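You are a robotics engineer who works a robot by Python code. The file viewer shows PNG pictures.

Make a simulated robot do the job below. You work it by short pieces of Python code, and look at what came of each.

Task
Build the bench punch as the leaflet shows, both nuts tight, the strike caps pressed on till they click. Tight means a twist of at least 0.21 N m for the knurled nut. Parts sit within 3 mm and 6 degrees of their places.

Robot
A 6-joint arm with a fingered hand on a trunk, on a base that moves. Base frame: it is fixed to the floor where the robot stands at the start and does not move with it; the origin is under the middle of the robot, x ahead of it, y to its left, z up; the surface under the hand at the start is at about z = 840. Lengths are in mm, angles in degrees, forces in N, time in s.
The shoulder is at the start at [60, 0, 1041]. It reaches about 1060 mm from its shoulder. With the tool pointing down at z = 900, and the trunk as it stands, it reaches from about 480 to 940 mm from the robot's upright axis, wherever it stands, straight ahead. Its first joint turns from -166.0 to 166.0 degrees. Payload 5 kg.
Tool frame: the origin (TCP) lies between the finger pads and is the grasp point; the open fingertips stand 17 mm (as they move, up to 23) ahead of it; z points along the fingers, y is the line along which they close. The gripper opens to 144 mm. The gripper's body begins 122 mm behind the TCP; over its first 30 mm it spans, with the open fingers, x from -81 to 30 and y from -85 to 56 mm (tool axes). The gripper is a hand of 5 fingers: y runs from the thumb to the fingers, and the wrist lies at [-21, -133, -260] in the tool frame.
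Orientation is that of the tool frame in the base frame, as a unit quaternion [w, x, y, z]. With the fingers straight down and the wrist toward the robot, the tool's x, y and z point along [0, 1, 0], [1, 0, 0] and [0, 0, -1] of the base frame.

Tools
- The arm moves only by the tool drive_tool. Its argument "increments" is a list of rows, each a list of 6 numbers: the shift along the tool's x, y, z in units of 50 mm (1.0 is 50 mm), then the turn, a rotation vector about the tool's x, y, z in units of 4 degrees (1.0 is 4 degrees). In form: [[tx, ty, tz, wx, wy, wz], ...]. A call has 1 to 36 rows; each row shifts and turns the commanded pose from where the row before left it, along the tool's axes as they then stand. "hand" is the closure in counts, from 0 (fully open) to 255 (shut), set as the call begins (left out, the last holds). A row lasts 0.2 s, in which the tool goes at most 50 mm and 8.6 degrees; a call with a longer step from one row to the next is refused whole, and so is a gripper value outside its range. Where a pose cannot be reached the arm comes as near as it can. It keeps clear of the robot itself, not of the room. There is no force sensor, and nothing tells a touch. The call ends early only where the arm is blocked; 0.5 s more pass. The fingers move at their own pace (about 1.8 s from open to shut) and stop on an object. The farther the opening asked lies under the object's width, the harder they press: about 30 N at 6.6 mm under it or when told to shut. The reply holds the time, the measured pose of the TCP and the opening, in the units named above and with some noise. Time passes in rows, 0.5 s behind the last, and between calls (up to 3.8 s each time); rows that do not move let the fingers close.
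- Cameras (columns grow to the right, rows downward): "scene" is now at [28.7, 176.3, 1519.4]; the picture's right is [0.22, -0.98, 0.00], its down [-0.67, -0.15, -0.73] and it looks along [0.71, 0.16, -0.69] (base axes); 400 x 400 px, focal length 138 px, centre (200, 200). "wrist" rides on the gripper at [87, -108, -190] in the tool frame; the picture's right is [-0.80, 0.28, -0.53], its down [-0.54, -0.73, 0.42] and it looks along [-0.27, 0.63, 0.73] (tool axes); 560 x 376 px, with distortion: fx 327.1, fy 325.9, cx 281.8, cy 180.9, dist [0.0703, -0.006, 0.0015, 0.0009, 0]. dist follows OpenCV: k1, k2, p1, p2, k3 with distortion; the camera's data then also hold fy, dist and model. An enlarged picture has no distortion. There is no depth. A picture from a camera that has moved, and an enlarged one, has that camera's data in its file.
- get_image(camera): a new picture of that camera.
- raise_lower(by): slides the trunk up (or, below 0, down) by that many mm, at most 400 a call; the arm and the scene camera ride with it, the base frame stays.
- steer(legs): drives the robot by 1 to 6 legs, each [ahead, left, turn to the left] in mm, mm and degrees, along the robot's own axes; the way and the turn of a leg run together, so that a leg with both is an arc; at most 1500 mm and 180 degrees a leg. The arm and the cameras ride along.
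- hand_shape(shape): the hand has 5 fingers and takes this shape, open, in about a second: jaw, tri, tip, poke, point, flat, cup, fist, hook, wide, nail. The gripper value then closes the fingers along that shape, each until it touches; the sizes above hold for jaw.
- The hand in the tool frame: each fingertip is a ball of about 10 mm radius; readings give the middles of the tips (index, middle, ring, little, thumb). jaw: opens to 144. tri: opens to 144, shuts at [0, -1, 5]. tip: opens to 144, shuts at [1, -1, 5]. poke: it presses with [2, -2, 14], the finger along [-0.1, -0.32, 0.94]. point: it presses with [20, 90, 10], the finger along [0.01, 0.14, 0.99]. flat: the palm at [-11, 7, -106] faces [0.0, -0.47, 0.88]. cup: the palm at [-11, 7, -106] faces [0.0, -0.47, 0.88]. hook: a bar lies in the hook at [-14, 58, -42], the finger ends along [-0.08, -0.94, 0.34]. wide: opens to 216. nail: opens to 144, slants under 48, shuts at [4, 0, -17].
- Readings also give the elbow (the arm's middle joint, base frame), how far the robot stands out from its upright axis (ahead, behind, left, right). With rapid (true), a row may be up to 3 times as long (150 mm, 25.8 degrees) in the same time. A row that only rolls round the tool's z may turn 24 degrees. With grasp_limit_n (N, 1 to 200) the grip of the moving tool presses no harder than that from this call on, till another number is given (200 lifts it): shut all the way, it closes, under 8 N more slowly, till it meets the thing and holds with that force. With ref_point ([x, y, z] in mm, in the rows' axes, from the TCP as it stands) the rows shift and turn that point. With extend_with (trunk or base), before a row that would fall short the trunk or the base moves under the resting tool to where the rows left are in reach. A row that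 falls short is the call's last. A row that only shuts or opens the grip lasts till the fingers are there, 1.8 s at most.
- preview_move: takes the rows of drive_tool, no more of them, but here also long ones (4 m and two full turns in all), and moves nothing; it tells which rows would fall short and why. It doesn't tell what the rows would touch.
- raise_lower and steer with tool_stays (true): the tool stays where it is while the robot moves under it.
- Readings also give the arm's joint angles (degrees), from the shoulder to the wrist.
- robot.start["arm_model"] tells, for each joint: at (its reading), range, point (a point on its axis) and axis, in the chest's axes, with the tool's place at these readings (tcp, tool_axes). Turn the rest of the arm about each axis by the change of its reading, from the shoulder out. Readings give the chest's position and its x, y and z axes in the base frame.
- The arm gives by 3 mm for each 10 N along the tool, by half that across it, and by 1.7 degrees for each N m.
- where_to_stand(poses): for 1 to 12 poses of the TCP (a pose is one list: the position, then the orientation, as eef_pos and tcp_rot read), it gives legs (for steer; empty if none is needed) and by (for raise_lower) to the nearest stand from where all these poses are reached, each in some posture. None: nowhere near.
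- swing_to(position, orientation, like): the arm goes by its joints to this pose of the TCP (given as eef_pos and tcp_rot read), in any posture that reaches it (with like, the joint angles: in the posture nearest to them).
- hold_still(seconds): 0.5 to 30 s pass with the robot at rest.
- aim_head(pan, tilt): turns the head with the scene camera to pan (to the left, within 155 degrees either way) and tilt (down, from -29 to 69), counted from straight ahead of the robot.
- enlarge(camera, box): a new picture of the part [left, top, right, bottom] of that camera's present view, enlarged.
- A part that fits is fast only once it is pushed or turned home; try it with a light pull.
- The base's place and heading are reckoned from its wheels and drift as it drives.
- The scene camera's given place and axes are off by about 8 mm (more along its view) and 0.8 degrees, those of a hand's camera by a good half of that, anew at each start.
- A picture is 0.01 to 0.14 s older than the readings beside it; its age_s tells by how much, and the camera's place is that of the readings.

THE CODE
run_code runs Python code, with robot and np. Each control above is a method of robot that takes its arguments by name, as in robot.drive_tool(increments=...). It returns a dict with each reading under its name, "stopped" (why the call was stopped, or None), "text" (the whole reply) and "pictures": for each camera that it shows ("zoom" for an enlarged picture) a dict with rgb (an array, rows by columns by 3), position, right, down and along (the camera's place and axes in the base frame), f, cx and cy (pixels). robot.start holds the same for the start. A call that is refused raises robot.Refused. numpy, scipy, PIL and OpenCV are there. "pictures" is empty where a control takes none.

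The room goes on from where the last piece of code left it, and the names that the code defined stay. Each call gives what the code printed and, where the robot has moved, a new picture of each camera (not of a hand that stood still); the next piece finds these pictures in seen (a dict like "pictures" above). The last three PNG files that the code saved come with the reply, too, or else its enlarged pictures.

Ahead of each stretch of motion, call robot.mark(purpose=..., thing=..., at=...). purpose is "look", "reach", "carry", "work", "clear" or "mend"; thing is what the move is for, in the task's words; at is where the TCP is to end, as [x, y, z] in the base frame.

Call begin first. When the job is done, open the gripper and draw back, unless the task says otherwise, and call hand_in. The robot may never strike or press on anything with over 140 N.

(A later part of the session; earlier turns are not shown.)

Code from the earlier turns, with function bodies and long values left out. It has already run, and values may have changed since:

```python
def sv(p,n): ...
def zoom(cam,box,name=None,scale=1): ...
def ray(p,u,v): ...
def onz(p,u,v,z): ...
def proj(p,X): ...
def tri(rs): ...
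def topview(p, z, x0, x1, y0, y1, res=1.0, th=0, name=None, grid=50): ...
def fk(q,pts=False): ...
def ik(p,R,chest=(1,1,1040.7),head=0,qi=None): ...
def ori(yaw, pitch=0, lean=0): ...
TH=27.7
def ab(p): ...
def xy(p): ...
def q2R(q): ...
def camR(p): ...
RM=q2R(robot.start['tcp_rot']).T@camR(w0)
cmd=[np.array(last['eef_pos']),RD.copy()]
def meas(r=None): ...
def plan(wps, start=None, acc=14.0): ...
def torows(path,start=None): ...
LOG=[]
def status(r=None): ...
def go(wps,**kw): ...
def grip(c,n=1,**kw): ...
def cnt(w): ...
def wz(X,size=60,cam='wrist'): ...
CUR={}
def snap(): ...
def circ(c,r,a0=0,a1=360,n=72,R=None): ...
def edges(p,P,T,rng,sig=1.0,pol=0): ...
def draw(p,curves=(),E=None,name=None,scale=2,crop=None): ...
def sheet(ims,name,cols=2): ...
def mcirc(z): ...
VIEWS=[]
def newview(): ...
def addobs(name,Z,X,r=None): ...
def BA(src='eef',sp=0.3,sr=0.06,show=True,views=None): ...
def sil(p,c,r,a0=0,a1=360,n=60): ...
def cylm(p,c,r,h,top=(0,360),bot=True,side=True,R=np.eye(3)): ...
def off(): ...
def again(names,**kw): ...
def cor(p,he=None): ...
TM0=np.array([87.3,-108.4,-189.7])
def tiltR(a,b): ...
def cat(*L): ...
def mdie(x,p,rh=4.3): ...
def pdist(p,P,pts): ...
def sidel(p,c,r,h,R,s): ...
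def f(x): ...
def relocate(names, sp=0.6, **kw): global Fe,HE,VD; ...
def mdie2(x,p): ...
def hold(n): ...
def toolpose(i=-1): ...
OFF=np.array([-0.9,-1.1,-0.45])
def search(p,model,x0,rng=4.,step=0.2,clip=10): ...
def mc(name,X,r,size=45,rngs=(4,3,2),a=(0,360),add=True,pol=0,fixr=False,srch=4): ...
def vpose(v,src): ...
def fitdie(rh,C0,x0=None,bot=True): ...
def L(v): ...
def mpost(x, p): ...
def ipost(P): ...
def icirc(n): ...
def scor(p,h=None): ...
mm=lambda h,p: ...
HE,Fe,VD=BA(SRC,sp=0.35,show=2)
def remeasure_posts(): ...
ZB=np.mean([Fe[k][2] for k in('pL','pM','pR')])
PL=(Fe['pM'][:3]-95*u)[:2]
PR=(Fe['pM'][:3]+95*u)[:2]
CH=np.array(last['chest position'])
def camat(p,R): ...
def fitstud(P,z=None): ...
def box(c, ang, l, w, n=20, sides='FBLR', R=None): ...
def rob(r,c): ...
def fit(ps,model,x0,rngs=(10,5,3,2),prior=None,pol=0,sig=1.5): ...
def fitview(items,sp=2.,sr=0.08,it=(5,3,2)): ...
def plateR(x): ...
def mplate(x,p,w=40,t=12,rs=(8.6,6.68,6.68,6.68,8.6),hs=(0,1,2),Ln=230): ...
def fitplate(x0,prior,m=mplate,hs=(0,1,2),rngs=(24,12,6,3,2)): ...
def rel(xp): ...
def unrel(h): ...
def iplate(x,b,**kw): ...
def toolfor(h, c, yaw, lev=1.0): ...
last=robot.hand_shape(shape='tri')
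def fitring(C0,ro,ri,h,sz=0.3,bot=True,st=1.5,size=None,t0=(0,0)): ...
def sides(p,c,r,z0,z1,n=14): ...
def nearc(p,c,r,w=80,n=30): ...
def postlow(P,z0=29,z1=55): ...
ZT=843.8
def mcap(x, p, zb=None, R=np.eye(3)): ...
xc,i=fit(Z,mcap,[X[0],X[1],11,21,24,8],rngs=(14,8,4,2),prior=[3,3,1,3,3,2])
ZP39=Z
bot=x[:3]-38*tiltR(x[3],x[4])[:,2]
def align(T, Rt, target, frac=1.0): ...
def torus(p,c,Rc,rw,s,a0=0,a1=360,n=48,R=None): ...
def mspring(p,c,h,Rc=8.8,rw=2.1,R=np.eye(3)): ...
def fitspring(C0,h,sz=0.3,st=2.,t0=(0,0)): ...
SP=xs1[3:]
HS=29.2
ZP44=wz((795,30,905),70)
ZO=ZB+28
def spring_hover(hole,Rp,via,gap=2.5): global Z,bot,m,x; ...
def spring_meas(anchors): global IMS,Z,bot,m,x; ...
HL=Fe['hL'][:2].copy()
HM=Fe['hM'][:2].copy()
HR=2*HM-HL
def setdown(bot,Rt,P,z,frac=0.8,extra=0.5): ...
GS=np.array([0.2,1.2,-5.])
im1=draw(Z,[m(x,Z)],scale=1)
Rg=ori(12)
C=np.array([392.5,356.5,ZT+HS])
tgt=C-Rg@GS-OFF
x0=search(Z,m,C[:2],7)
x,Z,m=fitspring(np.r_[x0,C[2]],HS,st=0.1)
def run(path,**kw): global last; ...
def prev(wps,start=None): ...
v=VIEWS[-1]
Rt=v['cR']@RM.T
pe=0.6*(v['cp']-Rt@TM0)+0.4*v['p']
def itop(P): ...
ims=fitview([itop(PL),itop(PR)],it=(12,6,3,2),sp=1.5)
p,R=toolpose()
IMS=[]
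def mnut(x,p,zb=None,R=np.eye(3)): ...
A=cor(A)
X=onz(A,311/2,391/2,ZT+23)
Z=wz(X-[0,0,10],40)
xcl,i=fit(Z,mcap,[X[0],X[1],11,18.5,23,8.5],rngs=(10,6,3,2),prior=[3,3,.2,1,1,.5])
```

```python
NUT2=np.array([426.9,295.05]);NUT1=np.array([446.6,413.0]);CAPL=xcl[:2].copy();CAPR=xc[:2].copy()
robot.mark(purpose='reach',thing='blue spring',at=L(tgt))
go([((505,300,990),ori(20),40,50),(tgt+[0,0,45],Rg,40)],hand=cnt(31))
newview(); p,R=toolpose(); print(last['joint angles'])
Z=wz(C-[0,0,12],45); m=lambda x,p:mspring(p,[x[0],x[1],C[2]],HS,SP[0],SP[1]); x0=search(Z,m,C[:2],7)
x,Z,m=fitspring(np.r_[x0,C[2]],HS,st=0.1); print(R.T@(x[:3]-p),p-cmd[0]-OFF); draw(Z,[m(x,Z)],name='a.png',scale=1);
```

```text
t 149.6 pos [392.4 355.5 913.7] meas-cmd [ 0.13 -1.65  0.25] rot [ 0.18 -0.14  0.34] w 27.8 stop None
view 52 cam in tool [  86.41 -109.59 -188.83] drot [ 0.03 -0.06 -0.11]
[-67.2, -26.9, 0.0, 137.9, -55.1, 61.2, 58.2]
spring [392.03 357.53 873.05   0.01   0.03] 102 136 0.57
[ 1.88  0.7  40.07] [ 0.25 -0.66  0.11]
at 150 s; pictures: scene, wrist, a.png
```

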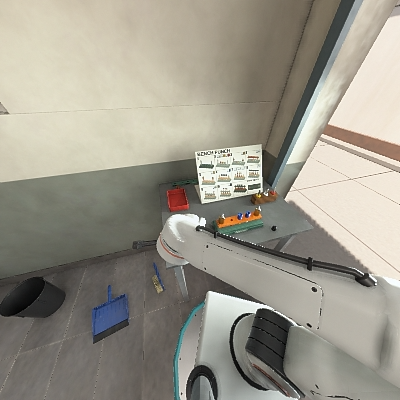

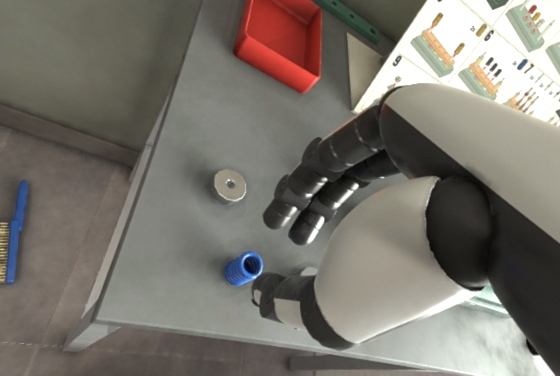

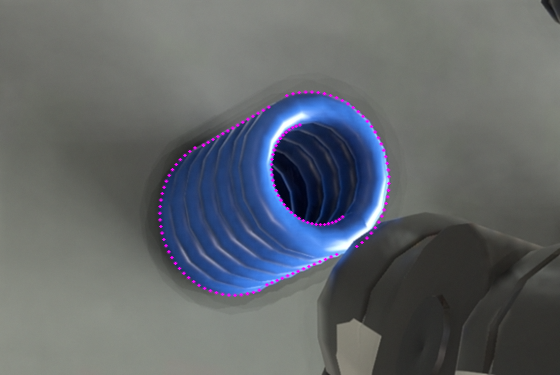

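```python
Zq=cor(zoom('wrist',[230,0,410,120],'b.png',2))
Z=wz(np.r_[NUT1,ZT+12],45); xn,i=fit(Z,mnut,[*NUT1,15.7,12,4.4],rngs=(12,6,3),prior=[3,3,2,3,1]); print('nut',xn,i['inl'],i['n']); im0=draw(Z,[mnut(xn,Z)],scale=1.5)
C=x[:3].copy(); tgt=cmd[0]+(C-R@GS-p)
go([(tgt+[0,0,25],Rg,20,8),(tgt,Rg,13)])
grip(255,3,grasp_limit_n=7); print(last['fingertips'])
newview(); p,R=toolpose()
x,Z,m=fitspring(C,HS); held=R.T@(x[:3]-p); Rh=R.T@tiltR(x[3],x[4]); print(held)
im1=draw(Z,[m(x,Z)],scale=1.5); sheet([im0,im1],'a.png',1)
assert 7<last['width']<20 and abs(x[3])<5 and abs(x[4])<5
Rp=ori(24); via=[(cmd[0]+[0,0,45],Rg,35,25),((500,335,985),ori(16),45,60),((560,230,1003),ori(22),45,30)]
t=prev(via+[(np.r_[HL,1000],Rp,42,18),(np.r_[HL,930],Rp,25)]); print(t); assert 'every row' in t
spring_hover('hL',Rp,via)
p,R=toolpose(); ims=fitview([itop(PL)],it=(8,4,2),sp=0.6); p,R=toolpose(); e=(R@Rh)[:,2]
x,Z,m=fitspring(p+R@held,HS,t0=(np.degrees(-e[1]),np.degrees(e[0]))); bot=x[:3]-HS*tiltR(x[3],x[4])[:,2]; print('bot',bot,HL,R.T@(x[:3]-p),p-cmd[0]-OFF)
sheet(ims+[draw(Z,[m(x,Z),circ(np.r_[HL,ZO],6.68)],scale=1)],'c.png')
```

```text
nut [444.87 411.2   15.49  16.19   4.29] 83 136
t 150.8 pos [392.3 356.8 868.8] meas-cmd [ 0.72 -2.06  0.41] rot [ 0.03 -0.32  0.34] w 27.8 stop None
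t 152.3 pos [392.3 356.7 869.1] meas-cmd [ 0.72 -2.16  0.71] rot [ 0.03 -0.32  0.34] w 11.2 stop None
[[11.6, 14.1, 6.6], [-11.4, 16.1, 5.1], [-34.5, -10.0, -86.7], [-50.8, -10.1, -93.8], [0.6, -18.1, 3.5]]
view 53 cam in tool [  87.31 -109.4  -189.77] drot [ 0.13  0.15 -0.06]
spring [392.45 357.05 873.    -2.02   1.24] 81 136 0.42
[-0.49  1.36 -4.6 ]
every row is in reach
fingertips at the last pose, as now bent (base frame): [[578.0, 189.0, 925.0], [590.0, 167.0, 926.0], [575.0, 136.0, 1017.0], [582.0, 121.0, 1025.0], [554.0, 165.0, 927.0]]
t 155.4 pos [569.  173.5 930.2] meas-cmd [ 0.11 -1.09  0.94] rot [ 0.1  -0.06  0.24] w 10.1 stop None
view 54 cam in tool [  85.59 -107.97 -187.99] drot [ 0.03  0.11 -0.07]
view fit [-0.02 -0.06 -0.    0.66 -0.02  0.49] inl 77 124
spring [571.   173.17 934.01  -2.89   1.05] 85 136 0.46
bot [570.47 171.7  904.85] [569.15 173.01] [-0.42  1.41 -4.47] [ 1.55 -0.51  0.73]
at 155 s; pictures: scene, wrist, b.png, a.png, c.png
```

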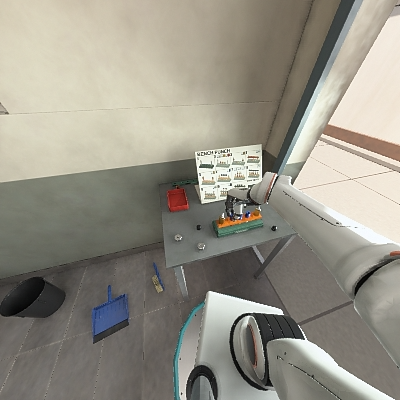

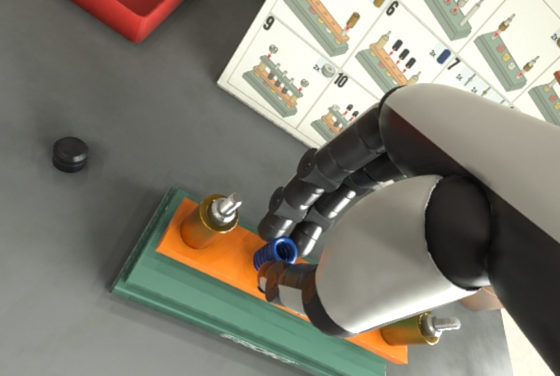

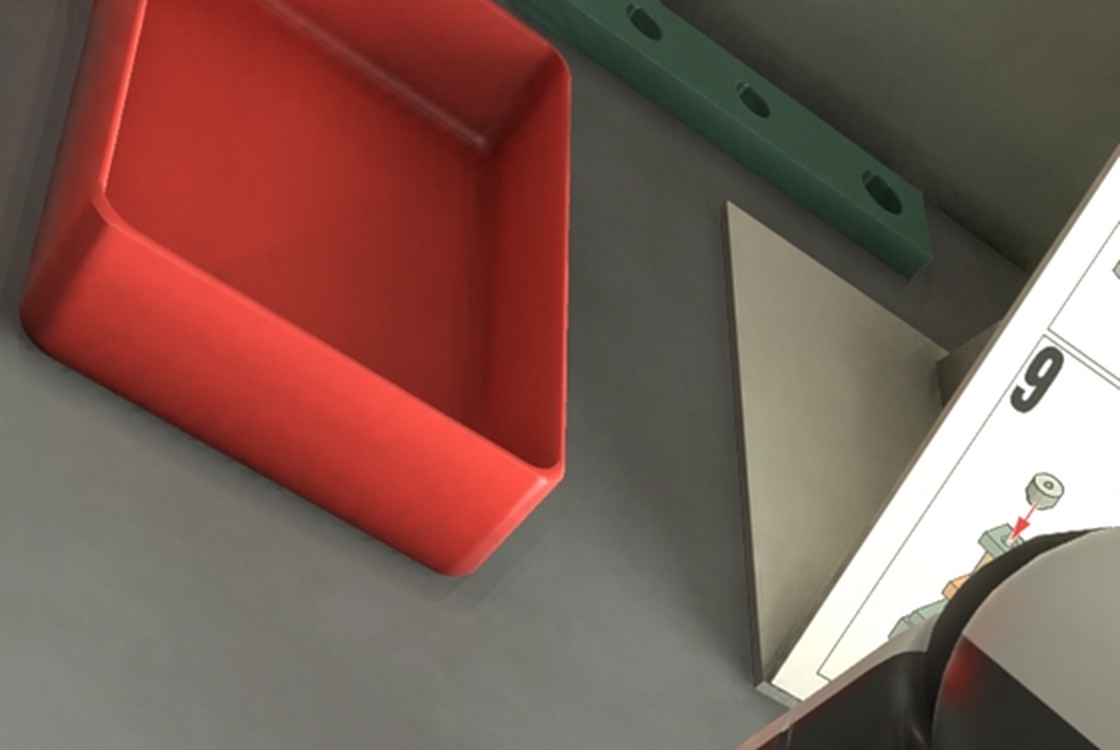

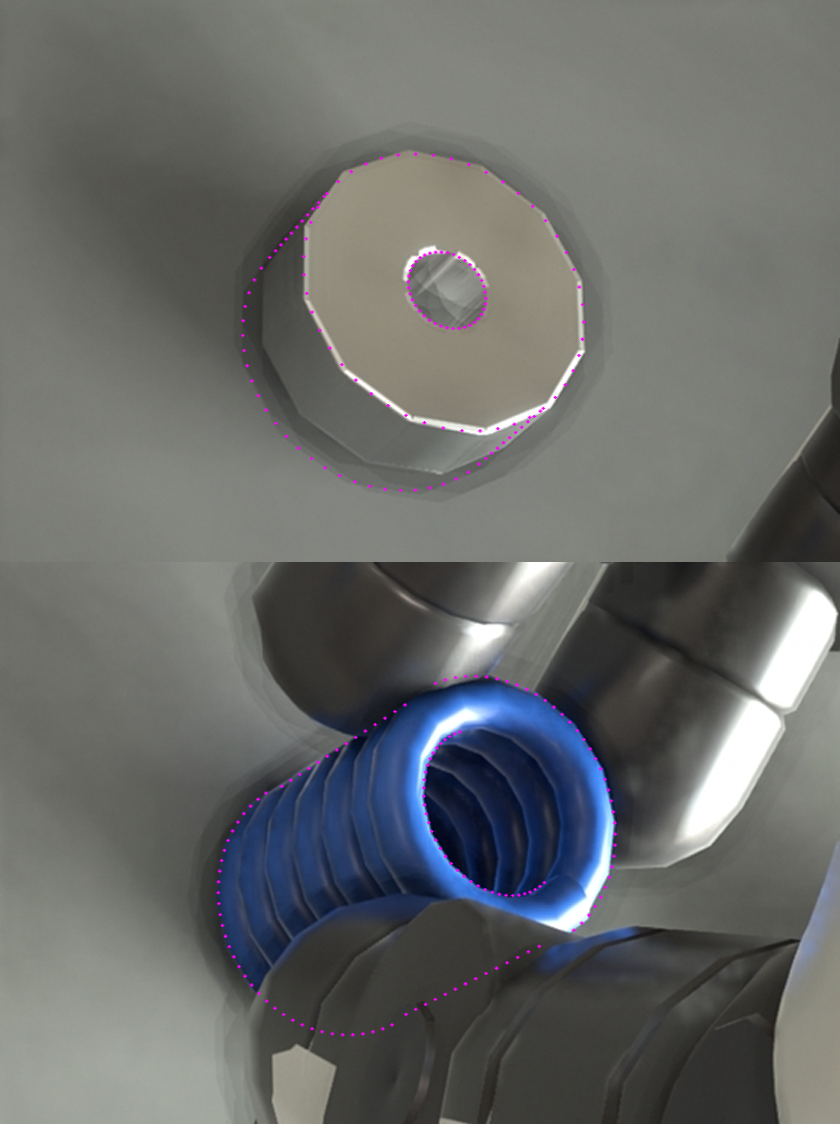

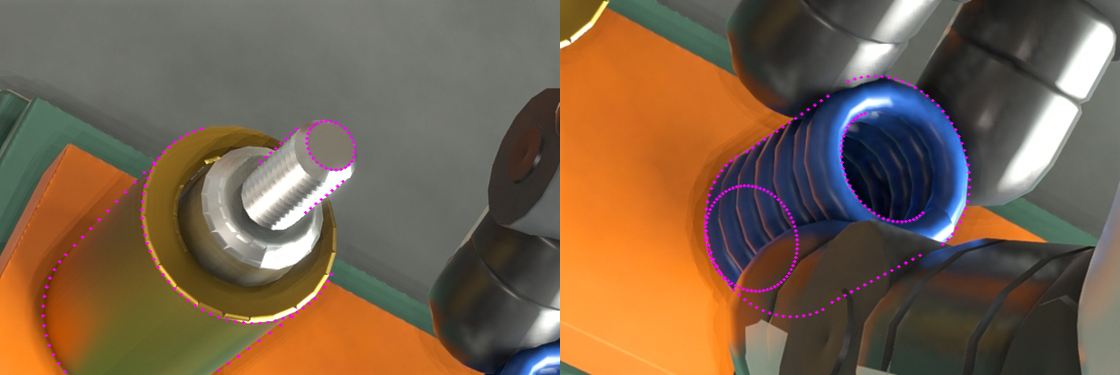

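```python
def istud(P): return (np.r_[P,ZB+80],40,lambda p:cat(circ([*P,ZB+90.75],2.98,n=40),sides(p,P,3.95,ZB+77,ZB+88,12),nearc(p,[*P,ZB+89.55],4,85,24),nearc(p,[*P,ZB+71.75],8,100,40)))
ims=fitview([istud(PL),istud(PR)],it=(8,4,2),sp=0.7); p,R=toolpose(); e=(R@Rh)[:,2]
x,Z,m=fitspring(p+R@held,HS,t0=(np.degrees(-e[1]),np.degrees(e[0]))); bot=x[:3]-HS*tiltR(x[3],x[4])[:,2]; print('bot',bot,HL,R.T@(x[:3]-p),p-cmd[0]-OFF)
setdown(bot,tiltR(x[3],x[4]),HL,ZO)
robot.mark(purpose='clear',thing='blue spring',at=L([*cmd[0][:2],995]))
grip(cnt(31),2)
newview(); i2=fitview([istud(PL),istud(PR)],it=(8,4,2),sp=0.7)
x,Z,m=fitspring(np.r_[HL,ZO+HS],HS,st=1); print(x[:2]-HL)
sheet(ims+i2+[draw(Z,[m(x,Z)],scale=1),draw(wz(cmd[0],100,'scene'),[],scale=1)],'a.png')
```

```text
view fit [ 0.02 -0.03 -0.1   0.07  0.17  1.53] inl 227 250
spring [570.26 173.23 934.96  -2.83   1.04] 84 136 0.47
bot [569.73 171.79 905.8 ] [569.15 173.01] [-0.42  1.4  -4.47] [ 0.81 -0.43  1.69]
[-0.94  0.24  0.01] 4.561134158444361
t 156.8 pos [570.5 173.  926.5] meas-cmd [ 2.55 -1.83  1.79] rot [ 0.01 -0.51  0.17] w 10.1 stop None
t 158.5 pos [570.  174.9 925.3] meas-cmd [2.05 0.07 0.59] rot [ 0.01 -0.51  0.17] w 31.4 stop None
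view 55 cam in tool [  85.56 -108.8  -189.6 ] drot [0.08 0.18 0.14]
view fit [ 0.05  0.01 -0.17  0.26 -0.61  0.9 ] inl 216 243
spring [570.2  173.15 930.96   0.14   0.54] 95 136 0.48
[1.05 0.15]
at 158 s; pictures: scene, wrist, a.png
```

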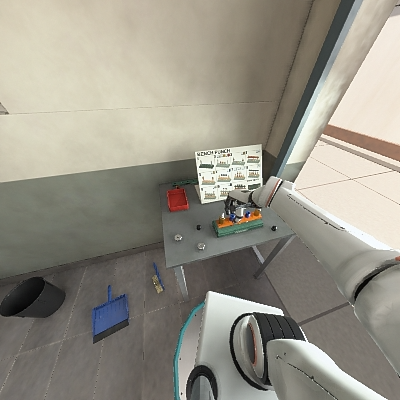

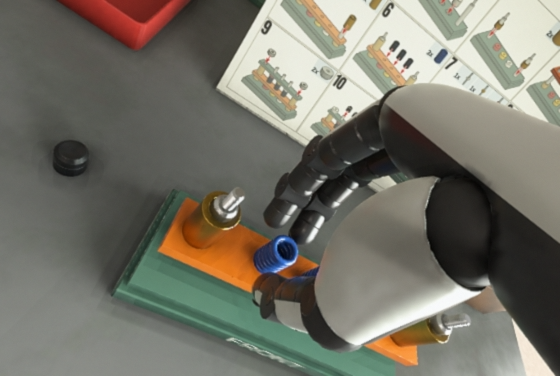

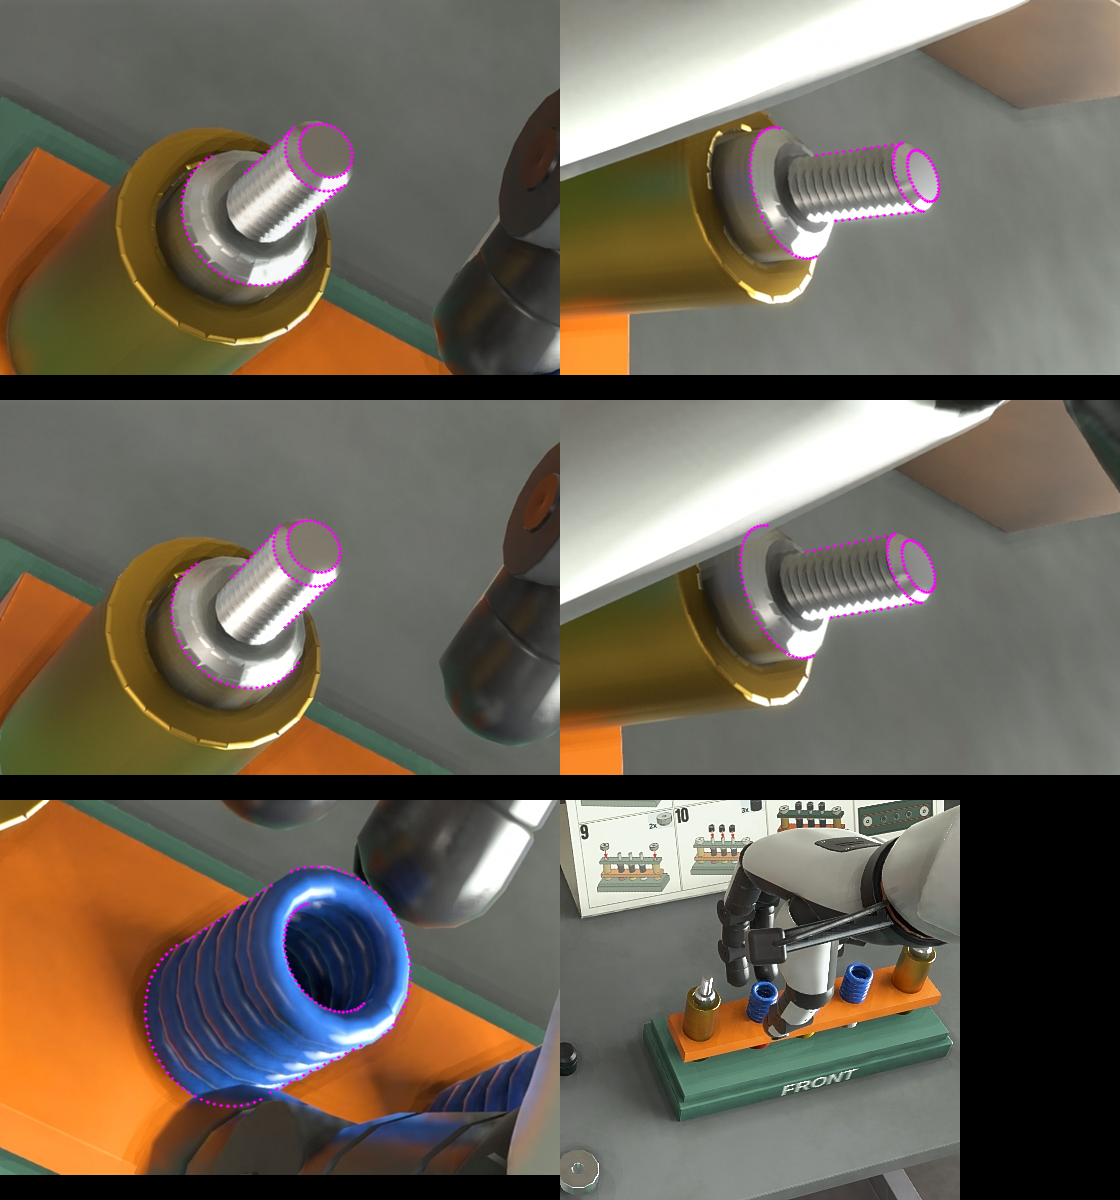

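```python
def mpunch(x,p,R=np.eye(3)):
    # x,y,z collar top, rc, tc, rs, length above collar
    c=np.array(x[:3]); ez=R[:,2]; d=R.T@(p['position']-c); az=np.degrees(np.arctan2(d[1],d[0]))
    return cat(cylm(p,c,x[3],x[4],top=(-140,140),R=R),cylm(p,c+ez*(x[6]-1),x[5],x[6]-1,top=(-90,90),R=R),circ(c+ez*x[6],x[5]-1,n=40,R=R))
Xt=tri([ray(ZP44,607/1.5,(680-562)/1.5),ray(ZP39,926-560,456-375)]); Xc=tri([ray(ZP44,397/1.5,(880-562)/1.5),ray(ZP39,826-560,587-375)]); print(Xt,Xc)
xy_,i=fit([ZP39,ZP44],mpunch,[*Xt[0][:2],Xc[0][2],13,8,6,Xt[0][2]-Xc[0][2]],rngs=(14,8,4,2),prior=[5,5,5,1,3,1,5]); print(xy_,i['inl'],i['n'],ab(xy_[:3]))
sheet([draw(Z,[mpunch(xy_,Z)],scale=1.5) for Z in(ZP39,ZP44)],'a.png',1)
Zq2=zoom('wrist',[410,35,510,102],'b.png',2)
```

```text
(array([794.02,  29.43, 935.5 ]), [np.float64(0.491516915382331), np.float64(0.49151691538219044)]) (array([794.55,  29.24, 900.4 ]), [np.float64(0.2664479149488045), np.float64(0.2664479149489885)])
[793.71  28.9  900.55  13.1    7.85   6.01  34.93] 269 464 [ 716.18 -343.37  900.55]
at 158 s; pictures: a.png, b.png
```

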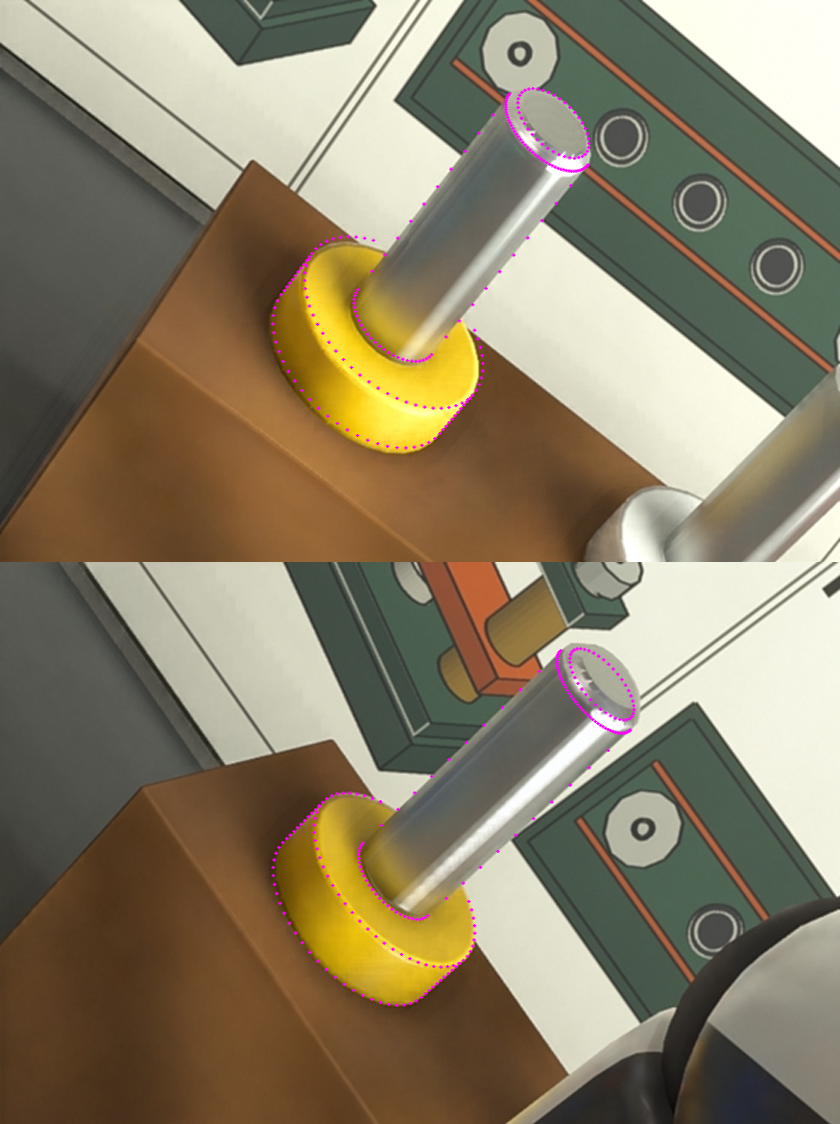

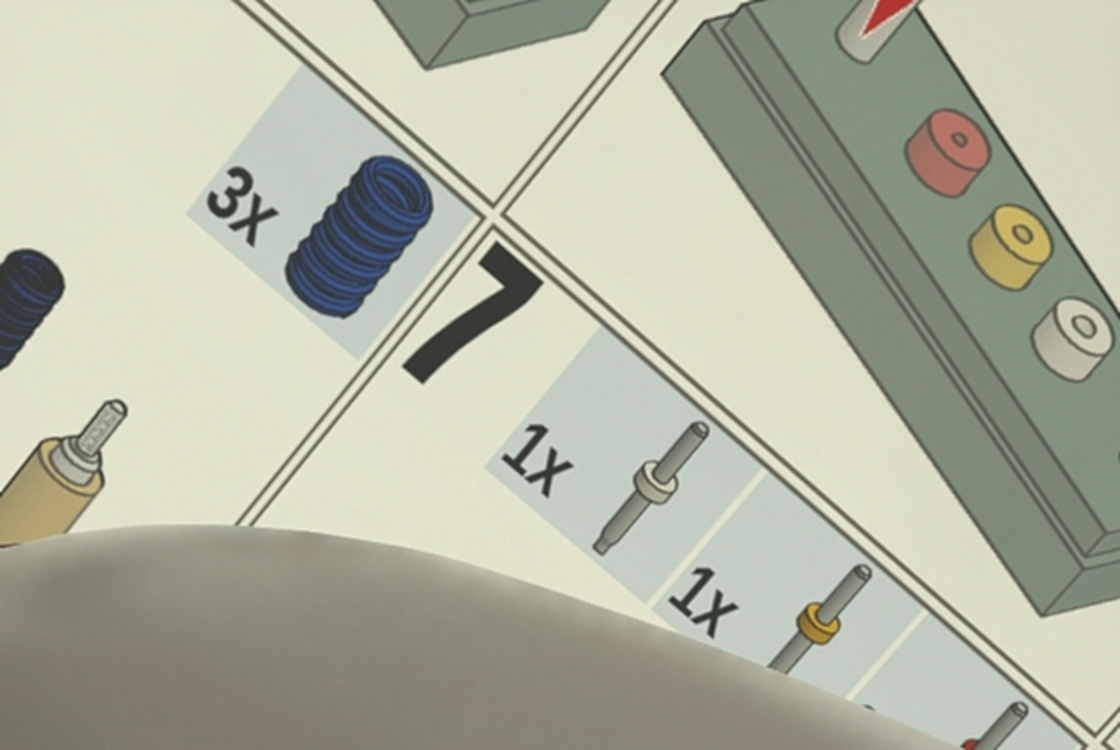

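```python
Rg=ori(TH); PW=xy((716.2,-394.5,935.3))
go([(np.r_[cmd[0][:2],975],cmd[1],35,20),(np.r_[cmd[0][:2]+[15,-10],1003],Rg,35)])
robot.mark(purpose='reach',thing='white punch',at=L(PW-[0,0,4]))
last=robot.hand_shape(shape='tip')
go([((760,30,1003),Rg,40,60),(PW+[0,0,30],Rg,30)],hand=cnt(28)); print(last['fingertips'])
newview(); p,R=toolpose()
A=cor(zoom('wrist',[0,0,560,376],'b.png',2))
PD=[13,8,6,35]
def fitpunch(C0,sz=0.5,st=0.3,t0=(0,0),srch=4,extra=None):
    Z=wz(C0+[0,0,8],62)
    m=lambda x,p:mpunch([*x[:3],*PD],p,tiltR(x[3],x[4]))
    x=search(Z,m,[*C0,*t0],srch); x,i=fit(Z,m,x,rngs=(8,5,3,2),prior=[9,9,sz,st,st]); print('punch',x,i['inl'],i['n'],round(i['med'],2)); return x,Z,m
x,Z,m=fitpunch(PW-[0,0,35],sz=1,st=1); print(ab(x[:3]),R.T@(x[:3]-p)); draw(Z,[m(x,Z)],name='a.png',scale=2);
```

```text
t 159.8 pos [ 583.4  162.7 1003.4] meas-cmd [ 0.45 -2.13  0.4 ] rot [ 0.14 -0.22  0.04] w 31.4 stop None
t 164.0 pos [820.2 -16.  966.9] meas-cmd [2.7  0.37 1.6 ] rot [ 0.02 -0.41  0.14] w 27.7 stop None
[[1.0, 23.9, 5.9], [-11.7, -4.9, -66.8], [-35.9, -10.3, -78.1], [-52.5, -11.6, -87.4], [-0.1, -25.5, 4.8]]
view 56 cam in tool [  87.48 -108.78 -189.38] drot [0.08 0.19 0.13]
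punch [814.43 -16.46 899.92   0.07   0.46] 163 232 0.27
[ 713.44 -393.15  899.92] [ 1.85 -3.48 65.7 ]
at 164 s; pictures: scene, wrist, b.png, a.png
```

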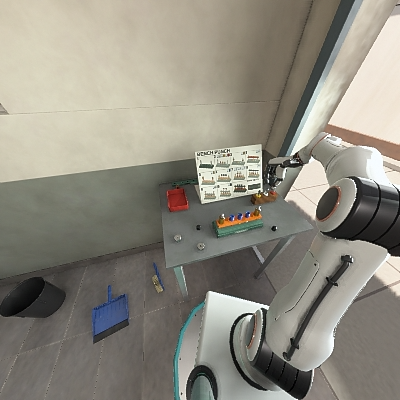

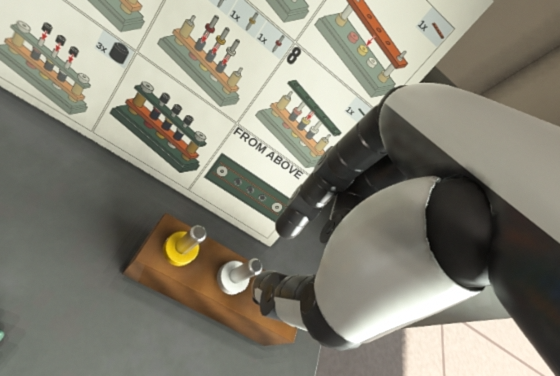

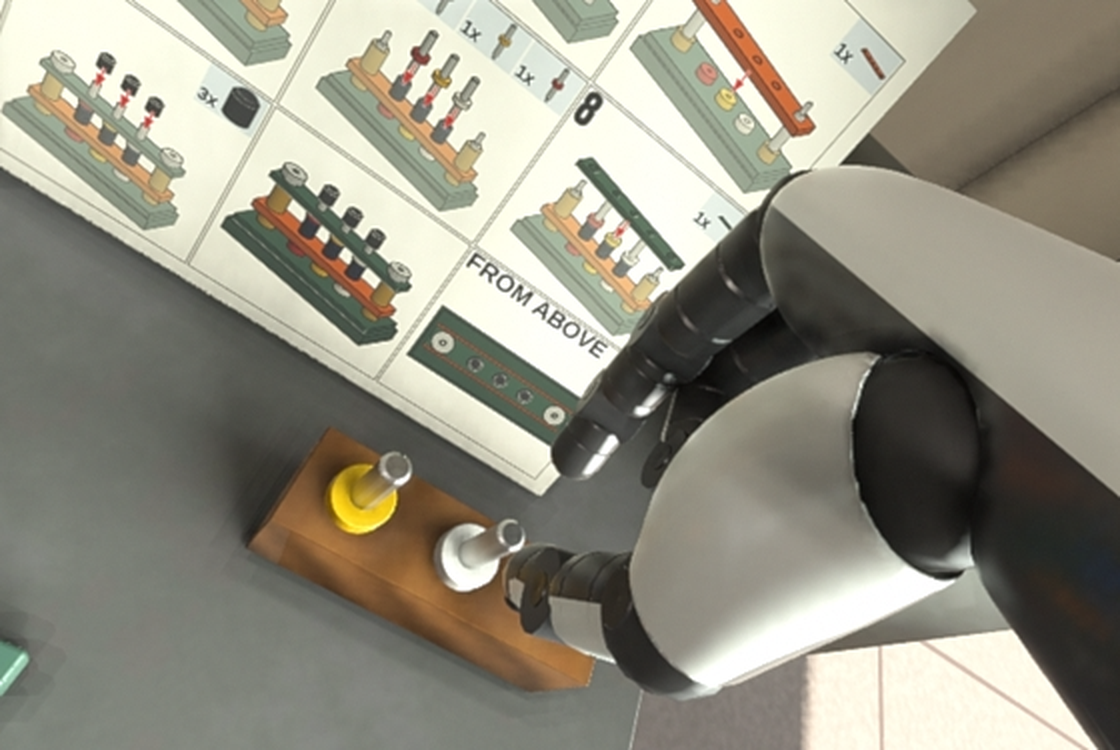

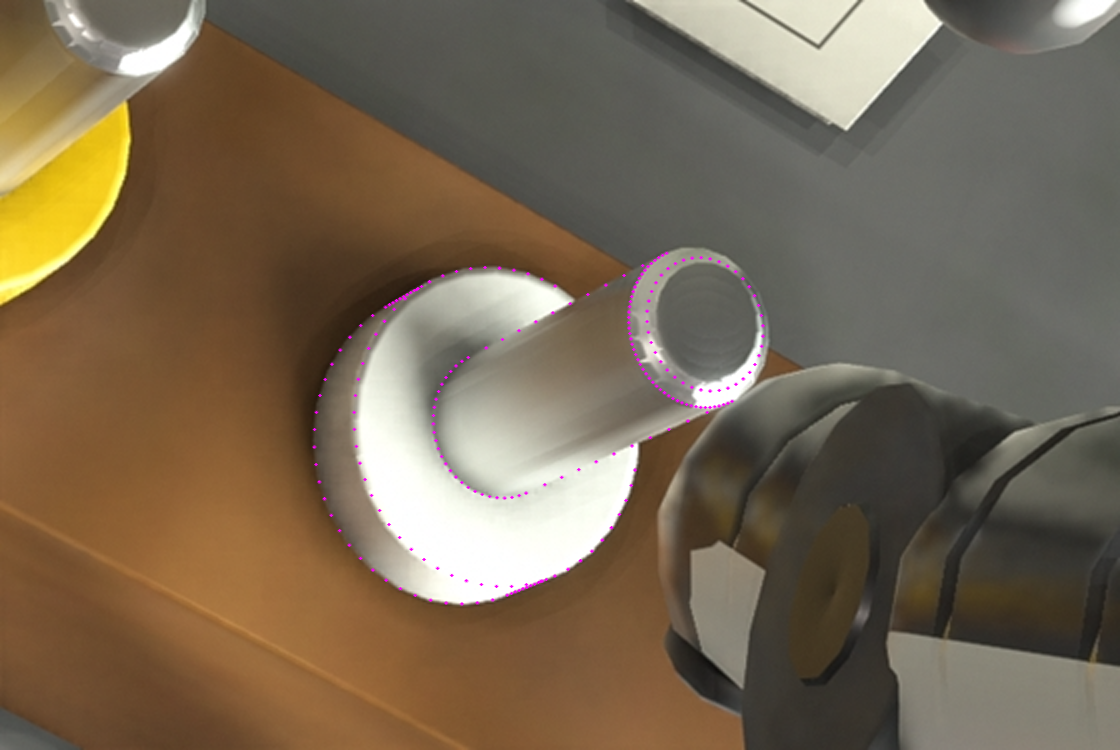

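```python
def cmderr(n=5):
    e=np.array([0.55*(v['cp']-v['cR']@RM.T@TM0)+0.45*v['p']-v['cmd'][0]-OFF for v in VIEWS[-n:]]); print(e); return e.mean(0)
def shiftcmd(d,n=5):
    cmd[0]=cmd[0]+d
    for v in VIEWS[-n:]: v['cmd']=(v['cmd'][0]+d,v['cmd'][1])
shiftcmd(cmderr(5),5)
def mpunch(x,p,R=np.eye(3)):
    c=np.array(x[:3]); ez=R[:,2]
    return cat(cylm(p,c,x[3],x[4],top=(-140,140),R=R),cylm(p,c+ez*(x[6]-1.5),x[5],x[6]-1.5,top=(-90,90),R=R),circ(c+ez*x[6],x[5]-1.5,n=40,R=R))
PD=[13,8,6,35.5]
p,R=toolpose(); xyl,_,_=fitpunch(xy((714,-343.2,900)),sz=1,st=1); x,Z,m=fitpunch(x[:3],sz=1,st=1); print(ab(xyl[:3]),ab(x[:3]))
GP=np.array([0.6,-0.3,-6.]); T=x[:3]+35.5*tiltR(x[3],x[4])[:,2]; tgt=cmd[0]+(T-R@GP-p); xw=x.copy()
go([(tgt+[0,0,22],Rg,15,6),(tgt,Rg,12)])
grip(255,3,grasp_limit_n=9); print(last['fingertips'])
newview(); p,R=toolpose(); x,Z,m=fitpunch(xw[:3],sz=.3,st=1); print(R.T@(x[:3]-p)); draw(Z,[m(x,Z)],name='a.png',scale=2);
```

```text
[[ 0.54 -1.25  0.27]
 [ 0.78 -1.01  0.95]
 [ 1.38 -0.79  0.3 ]
 [ 2.85  0.54  0.69]
 [ 3.07  1.77  1.61]]
punch [792.07  27.97 900.25  -0.11   0.41] 205 232 0.27
punch [815.5  -16.59 899.9    0.04   0.53] 180 232 0.31
[ 714.3  -343.42  900.25] [ 714.32 -393.77  899.9 ]
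t 165.3 pos [815.2 -16.9 931. ] meas-cmd [-1.45 -0.03  1.55] rot [ 0.02 -0.41  0.14] w 27.7 stop None
t 167.4 pos [816.1 -17.3 930.4] meas-cmd [-0.55 -0.43  0.95] rot [ 0.02 -0.41  0.14] w 10.0 stop None
[[1.9, 13.9, 4.6], [-12.0, -5.0, -82.0], [-36.2, -9.0, -91.6], [-51.6, -8.8, -98.9], [-0.1, -14.3, 4.2]]
view 57 cam in tool [  88.12 -109.56 -190.49] drot [0.08 0.15 0.05]
punch [816.71 -17.11 899.9   -0.16   1.86] 118 232 0.49
[-0.29  1.21 29.92]
at 167 s; pictures: scene, wrist, a.png
```

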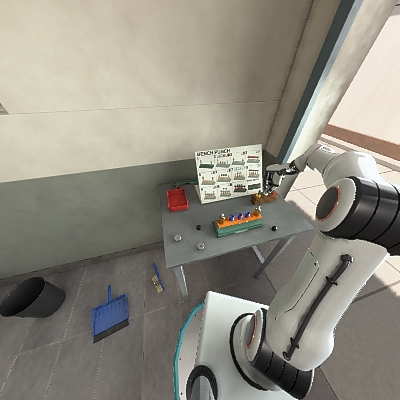

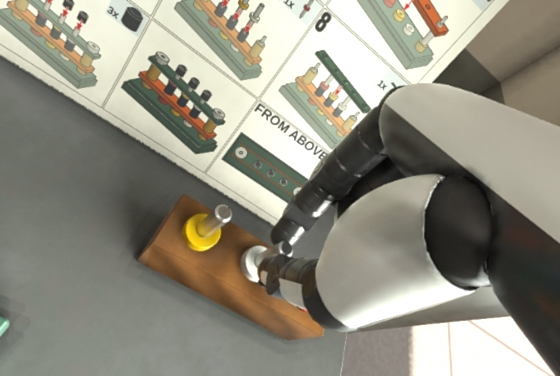

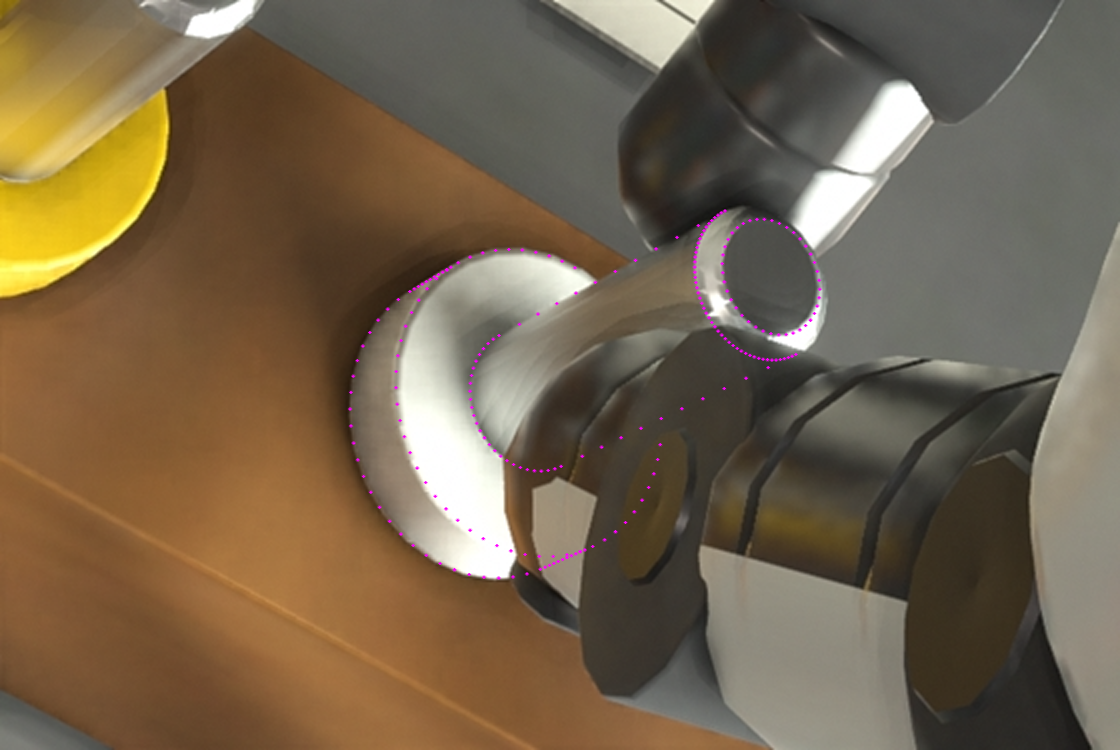

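```python
held=R.T@(x[:3]-p); Rh=R.T@tiltR(x[3],x[4])
def W(a,b,z): return xy((a,b,z))
def punch_hover(H,Rp,b0):
    hov=np.r_[H,ZO+HS+6]-Rp@(held-54*Rh[:,2])-OFF; hb_=ab(hov)
    robot.mark(purpose='carry',thing=NAME,at=L(hov-[0,0,52]))
    go([(cmd[0]+[0,0,52],cmd[1],12,0),(np.r_[cmd[0][:2],1035],cmd[1],25,20),(W(650,hb_[1],1035),Rp,40,40),(hov+[0,0,6],Rp,25,6),(hov,Rp,8)])
    newview()
NAME='white punch'; punch_hover(HR,Rg,0)
p,R=toolpose(); e=(R@Rh)[:,2]; print(last['fingertips'])
Z=wz(p-[0,0,55],85); draw(Z,[],name='a.png',scale=2); draw(wz(p-[0,0,50],60,'scene'),[],name='b.png',scale=2.4);
```

```text
t 171.2 pos [ 607.9   98.9 1020.6] meas-cmd [-1.42 -0.46 -0.67] rot [ 0.04 -0.16  0.14] w 10.0 stop None
view 58 cam in tool [  86.03 -110.6  -190.46] drot [-0.03  0.05 -0.04]
[[1.9, 13.9, 4.6], [-12.2, -4.4, -82.6], [-35.3, -6.9, -92.0], [-51.1, -7.7, -100.6], [-0.1, -14.3, 4.2]]
at 171 s; pictures: scene, wrist, a.png, b.png
```

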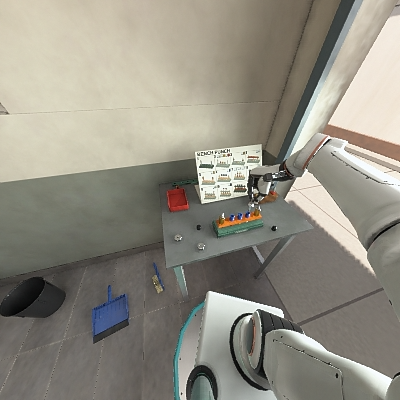

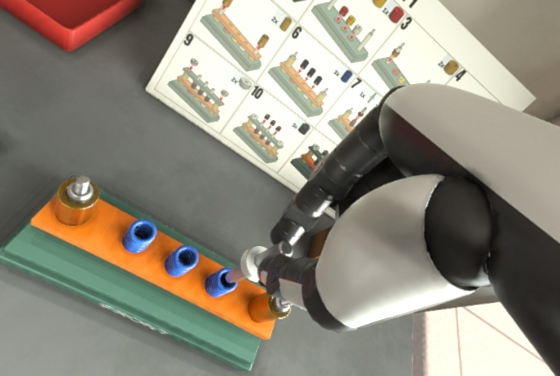

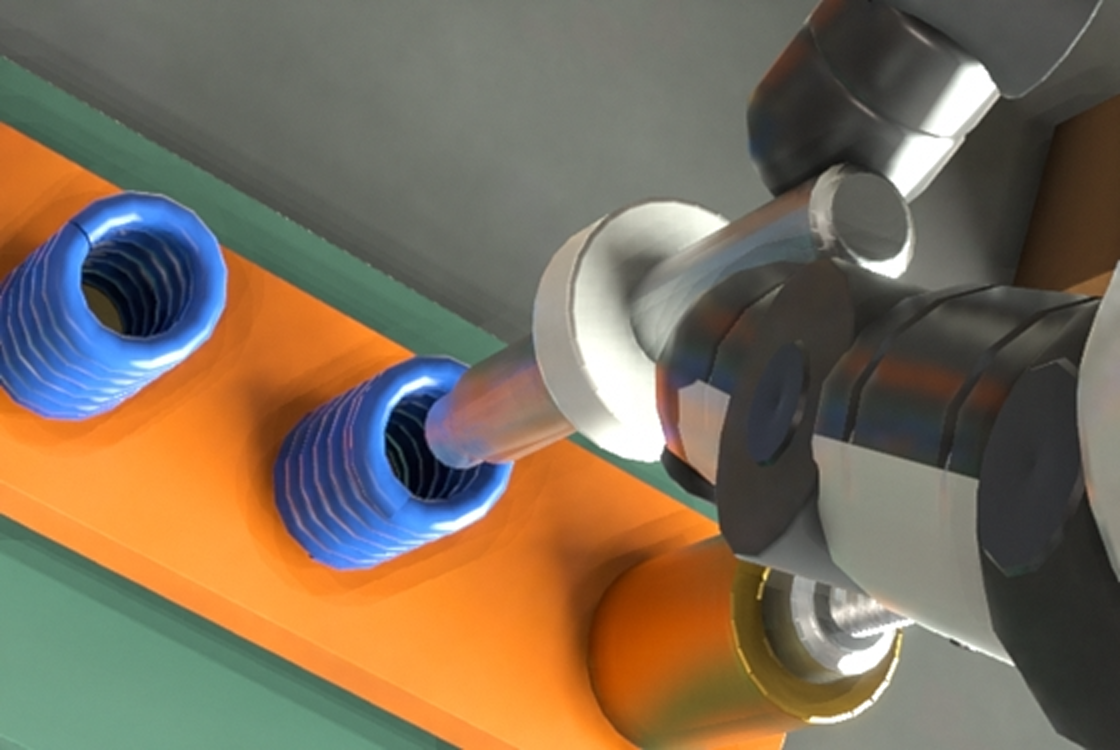

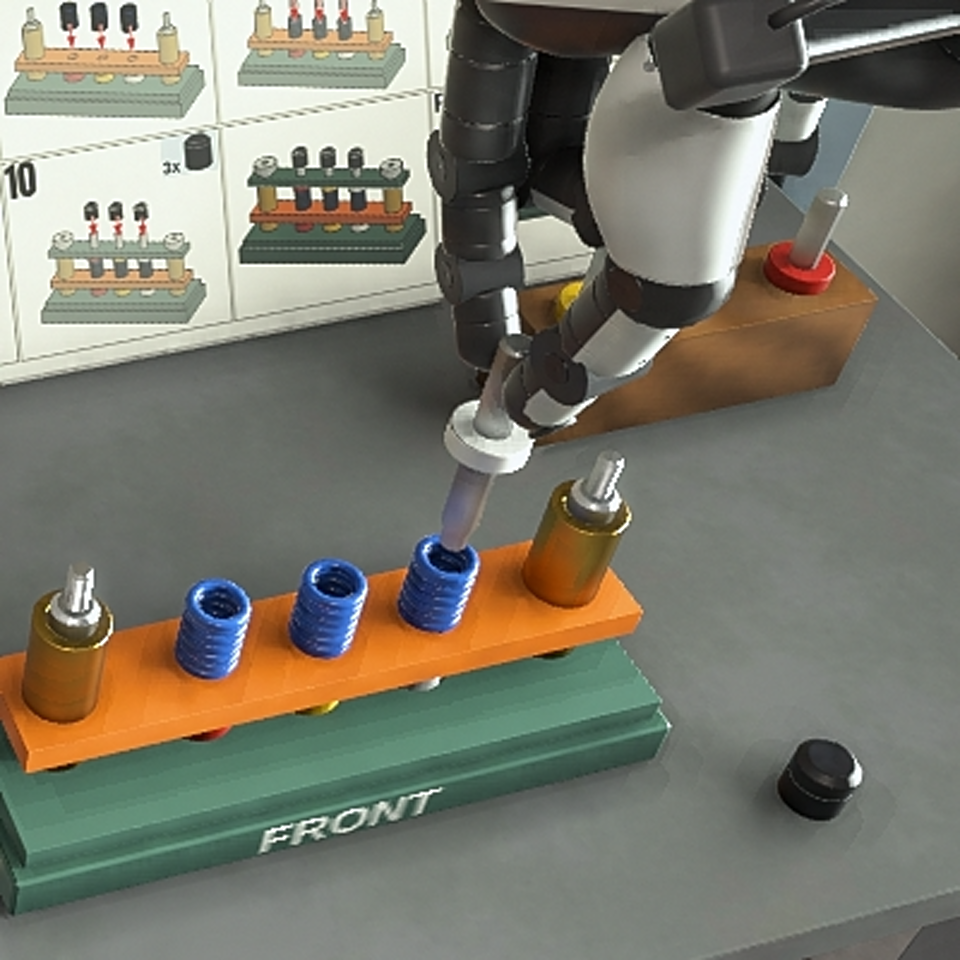

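```python
PD=[13,8,6,36]
def ispring(H): return (np.r_[H,ZO+18],45,lambda p:mspring(p,np.r_[H,ZO+HS],HS,SP[0],SP[1]))
def axsides(p,c,r,t0,t1,R,n=16):
    d=R.T@(p['position']-c); az=np.arctan2(d[1],d[0]); hw=np.arccos(r/np.hypot(d[0],d[1])); t=np.linspace(t0,t1,n)[:,None]
    return cat(*[(c+R@np.array([r*np.cos(az+s*hw),r*np.sin(az+s*hw),0])+t*R[:,2],np.tile(R[:,2],(n,1))) for s in(-1,1)])
def mfull(x,p):
    Rt=tiltR(x[3],x[4]); return cat(mpunch([*x[:3],*PD],p,Rt),axsides(p,x[:3],6,-41,-24,Rt,20))
def fitfull(C0,t0,sz=0.3):
    Z=wz(C0+[0,0,0],66); x=search(Z,mfull,[*C0,*t0],3); x,i=fit(Z,mfull,x,rngs=(8,5,3,2),prior=[9,9,sz,2,2]); print('punch',x,i['inl'],i['n'],round(i['med'],2)); return x,Z
def tl(Rm): e=Rm[:,2]; return (np.degrees(-e[1]),np.degrees(e[0]))
ims=fitview([istud(PL),ispring(np.array([570.1,173.15])),ispring(np.array([587.9,135.55]))],it=(8,4,2),sp=0.7); p,R=toolpose()
x,Z=fitfull(p+R@held,tl(R@Rh)); Rt=tiltR(x[3],x[4]); print(R.T@(x[:3]-p),held)
xs,Z2,m2=fitspring(np.r_[HR,ZO+HS],HS,st=0.1)
print('tip',x[:3]-54*Rt[:,2],'spring',xs[:2],HR)
draw(Z,[mfull(x,Z),circ(x[:3]-46*Rt[:,2],6,R=Rt,n=24),circ(x[:3]-54*Rt[:,2],4.5,R=Rt,n=24)],name='a.png',scale=2); sheet(ims+[draw(Z2,[m2(xs,Z2)],scale=1)],'b.png')
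```

```text
view fit [ 0.02  0.04  0.06 -0.82  0.48 -0.44] inl 262 358
punch [608.03  98.84 990.4   -0.41   1.63] 145 272 0.38
[-0.36  1.21 29.95] [-0.29  1.21 29.92]
spring [607.29  98.23 930.98  -0.01   0.  ] 103 136 0.6
tip [606.49  98.46 936.42] spring [607.29  98.23] [607.63  98.34]
at 171 s; pictures: a.png, b.png
```

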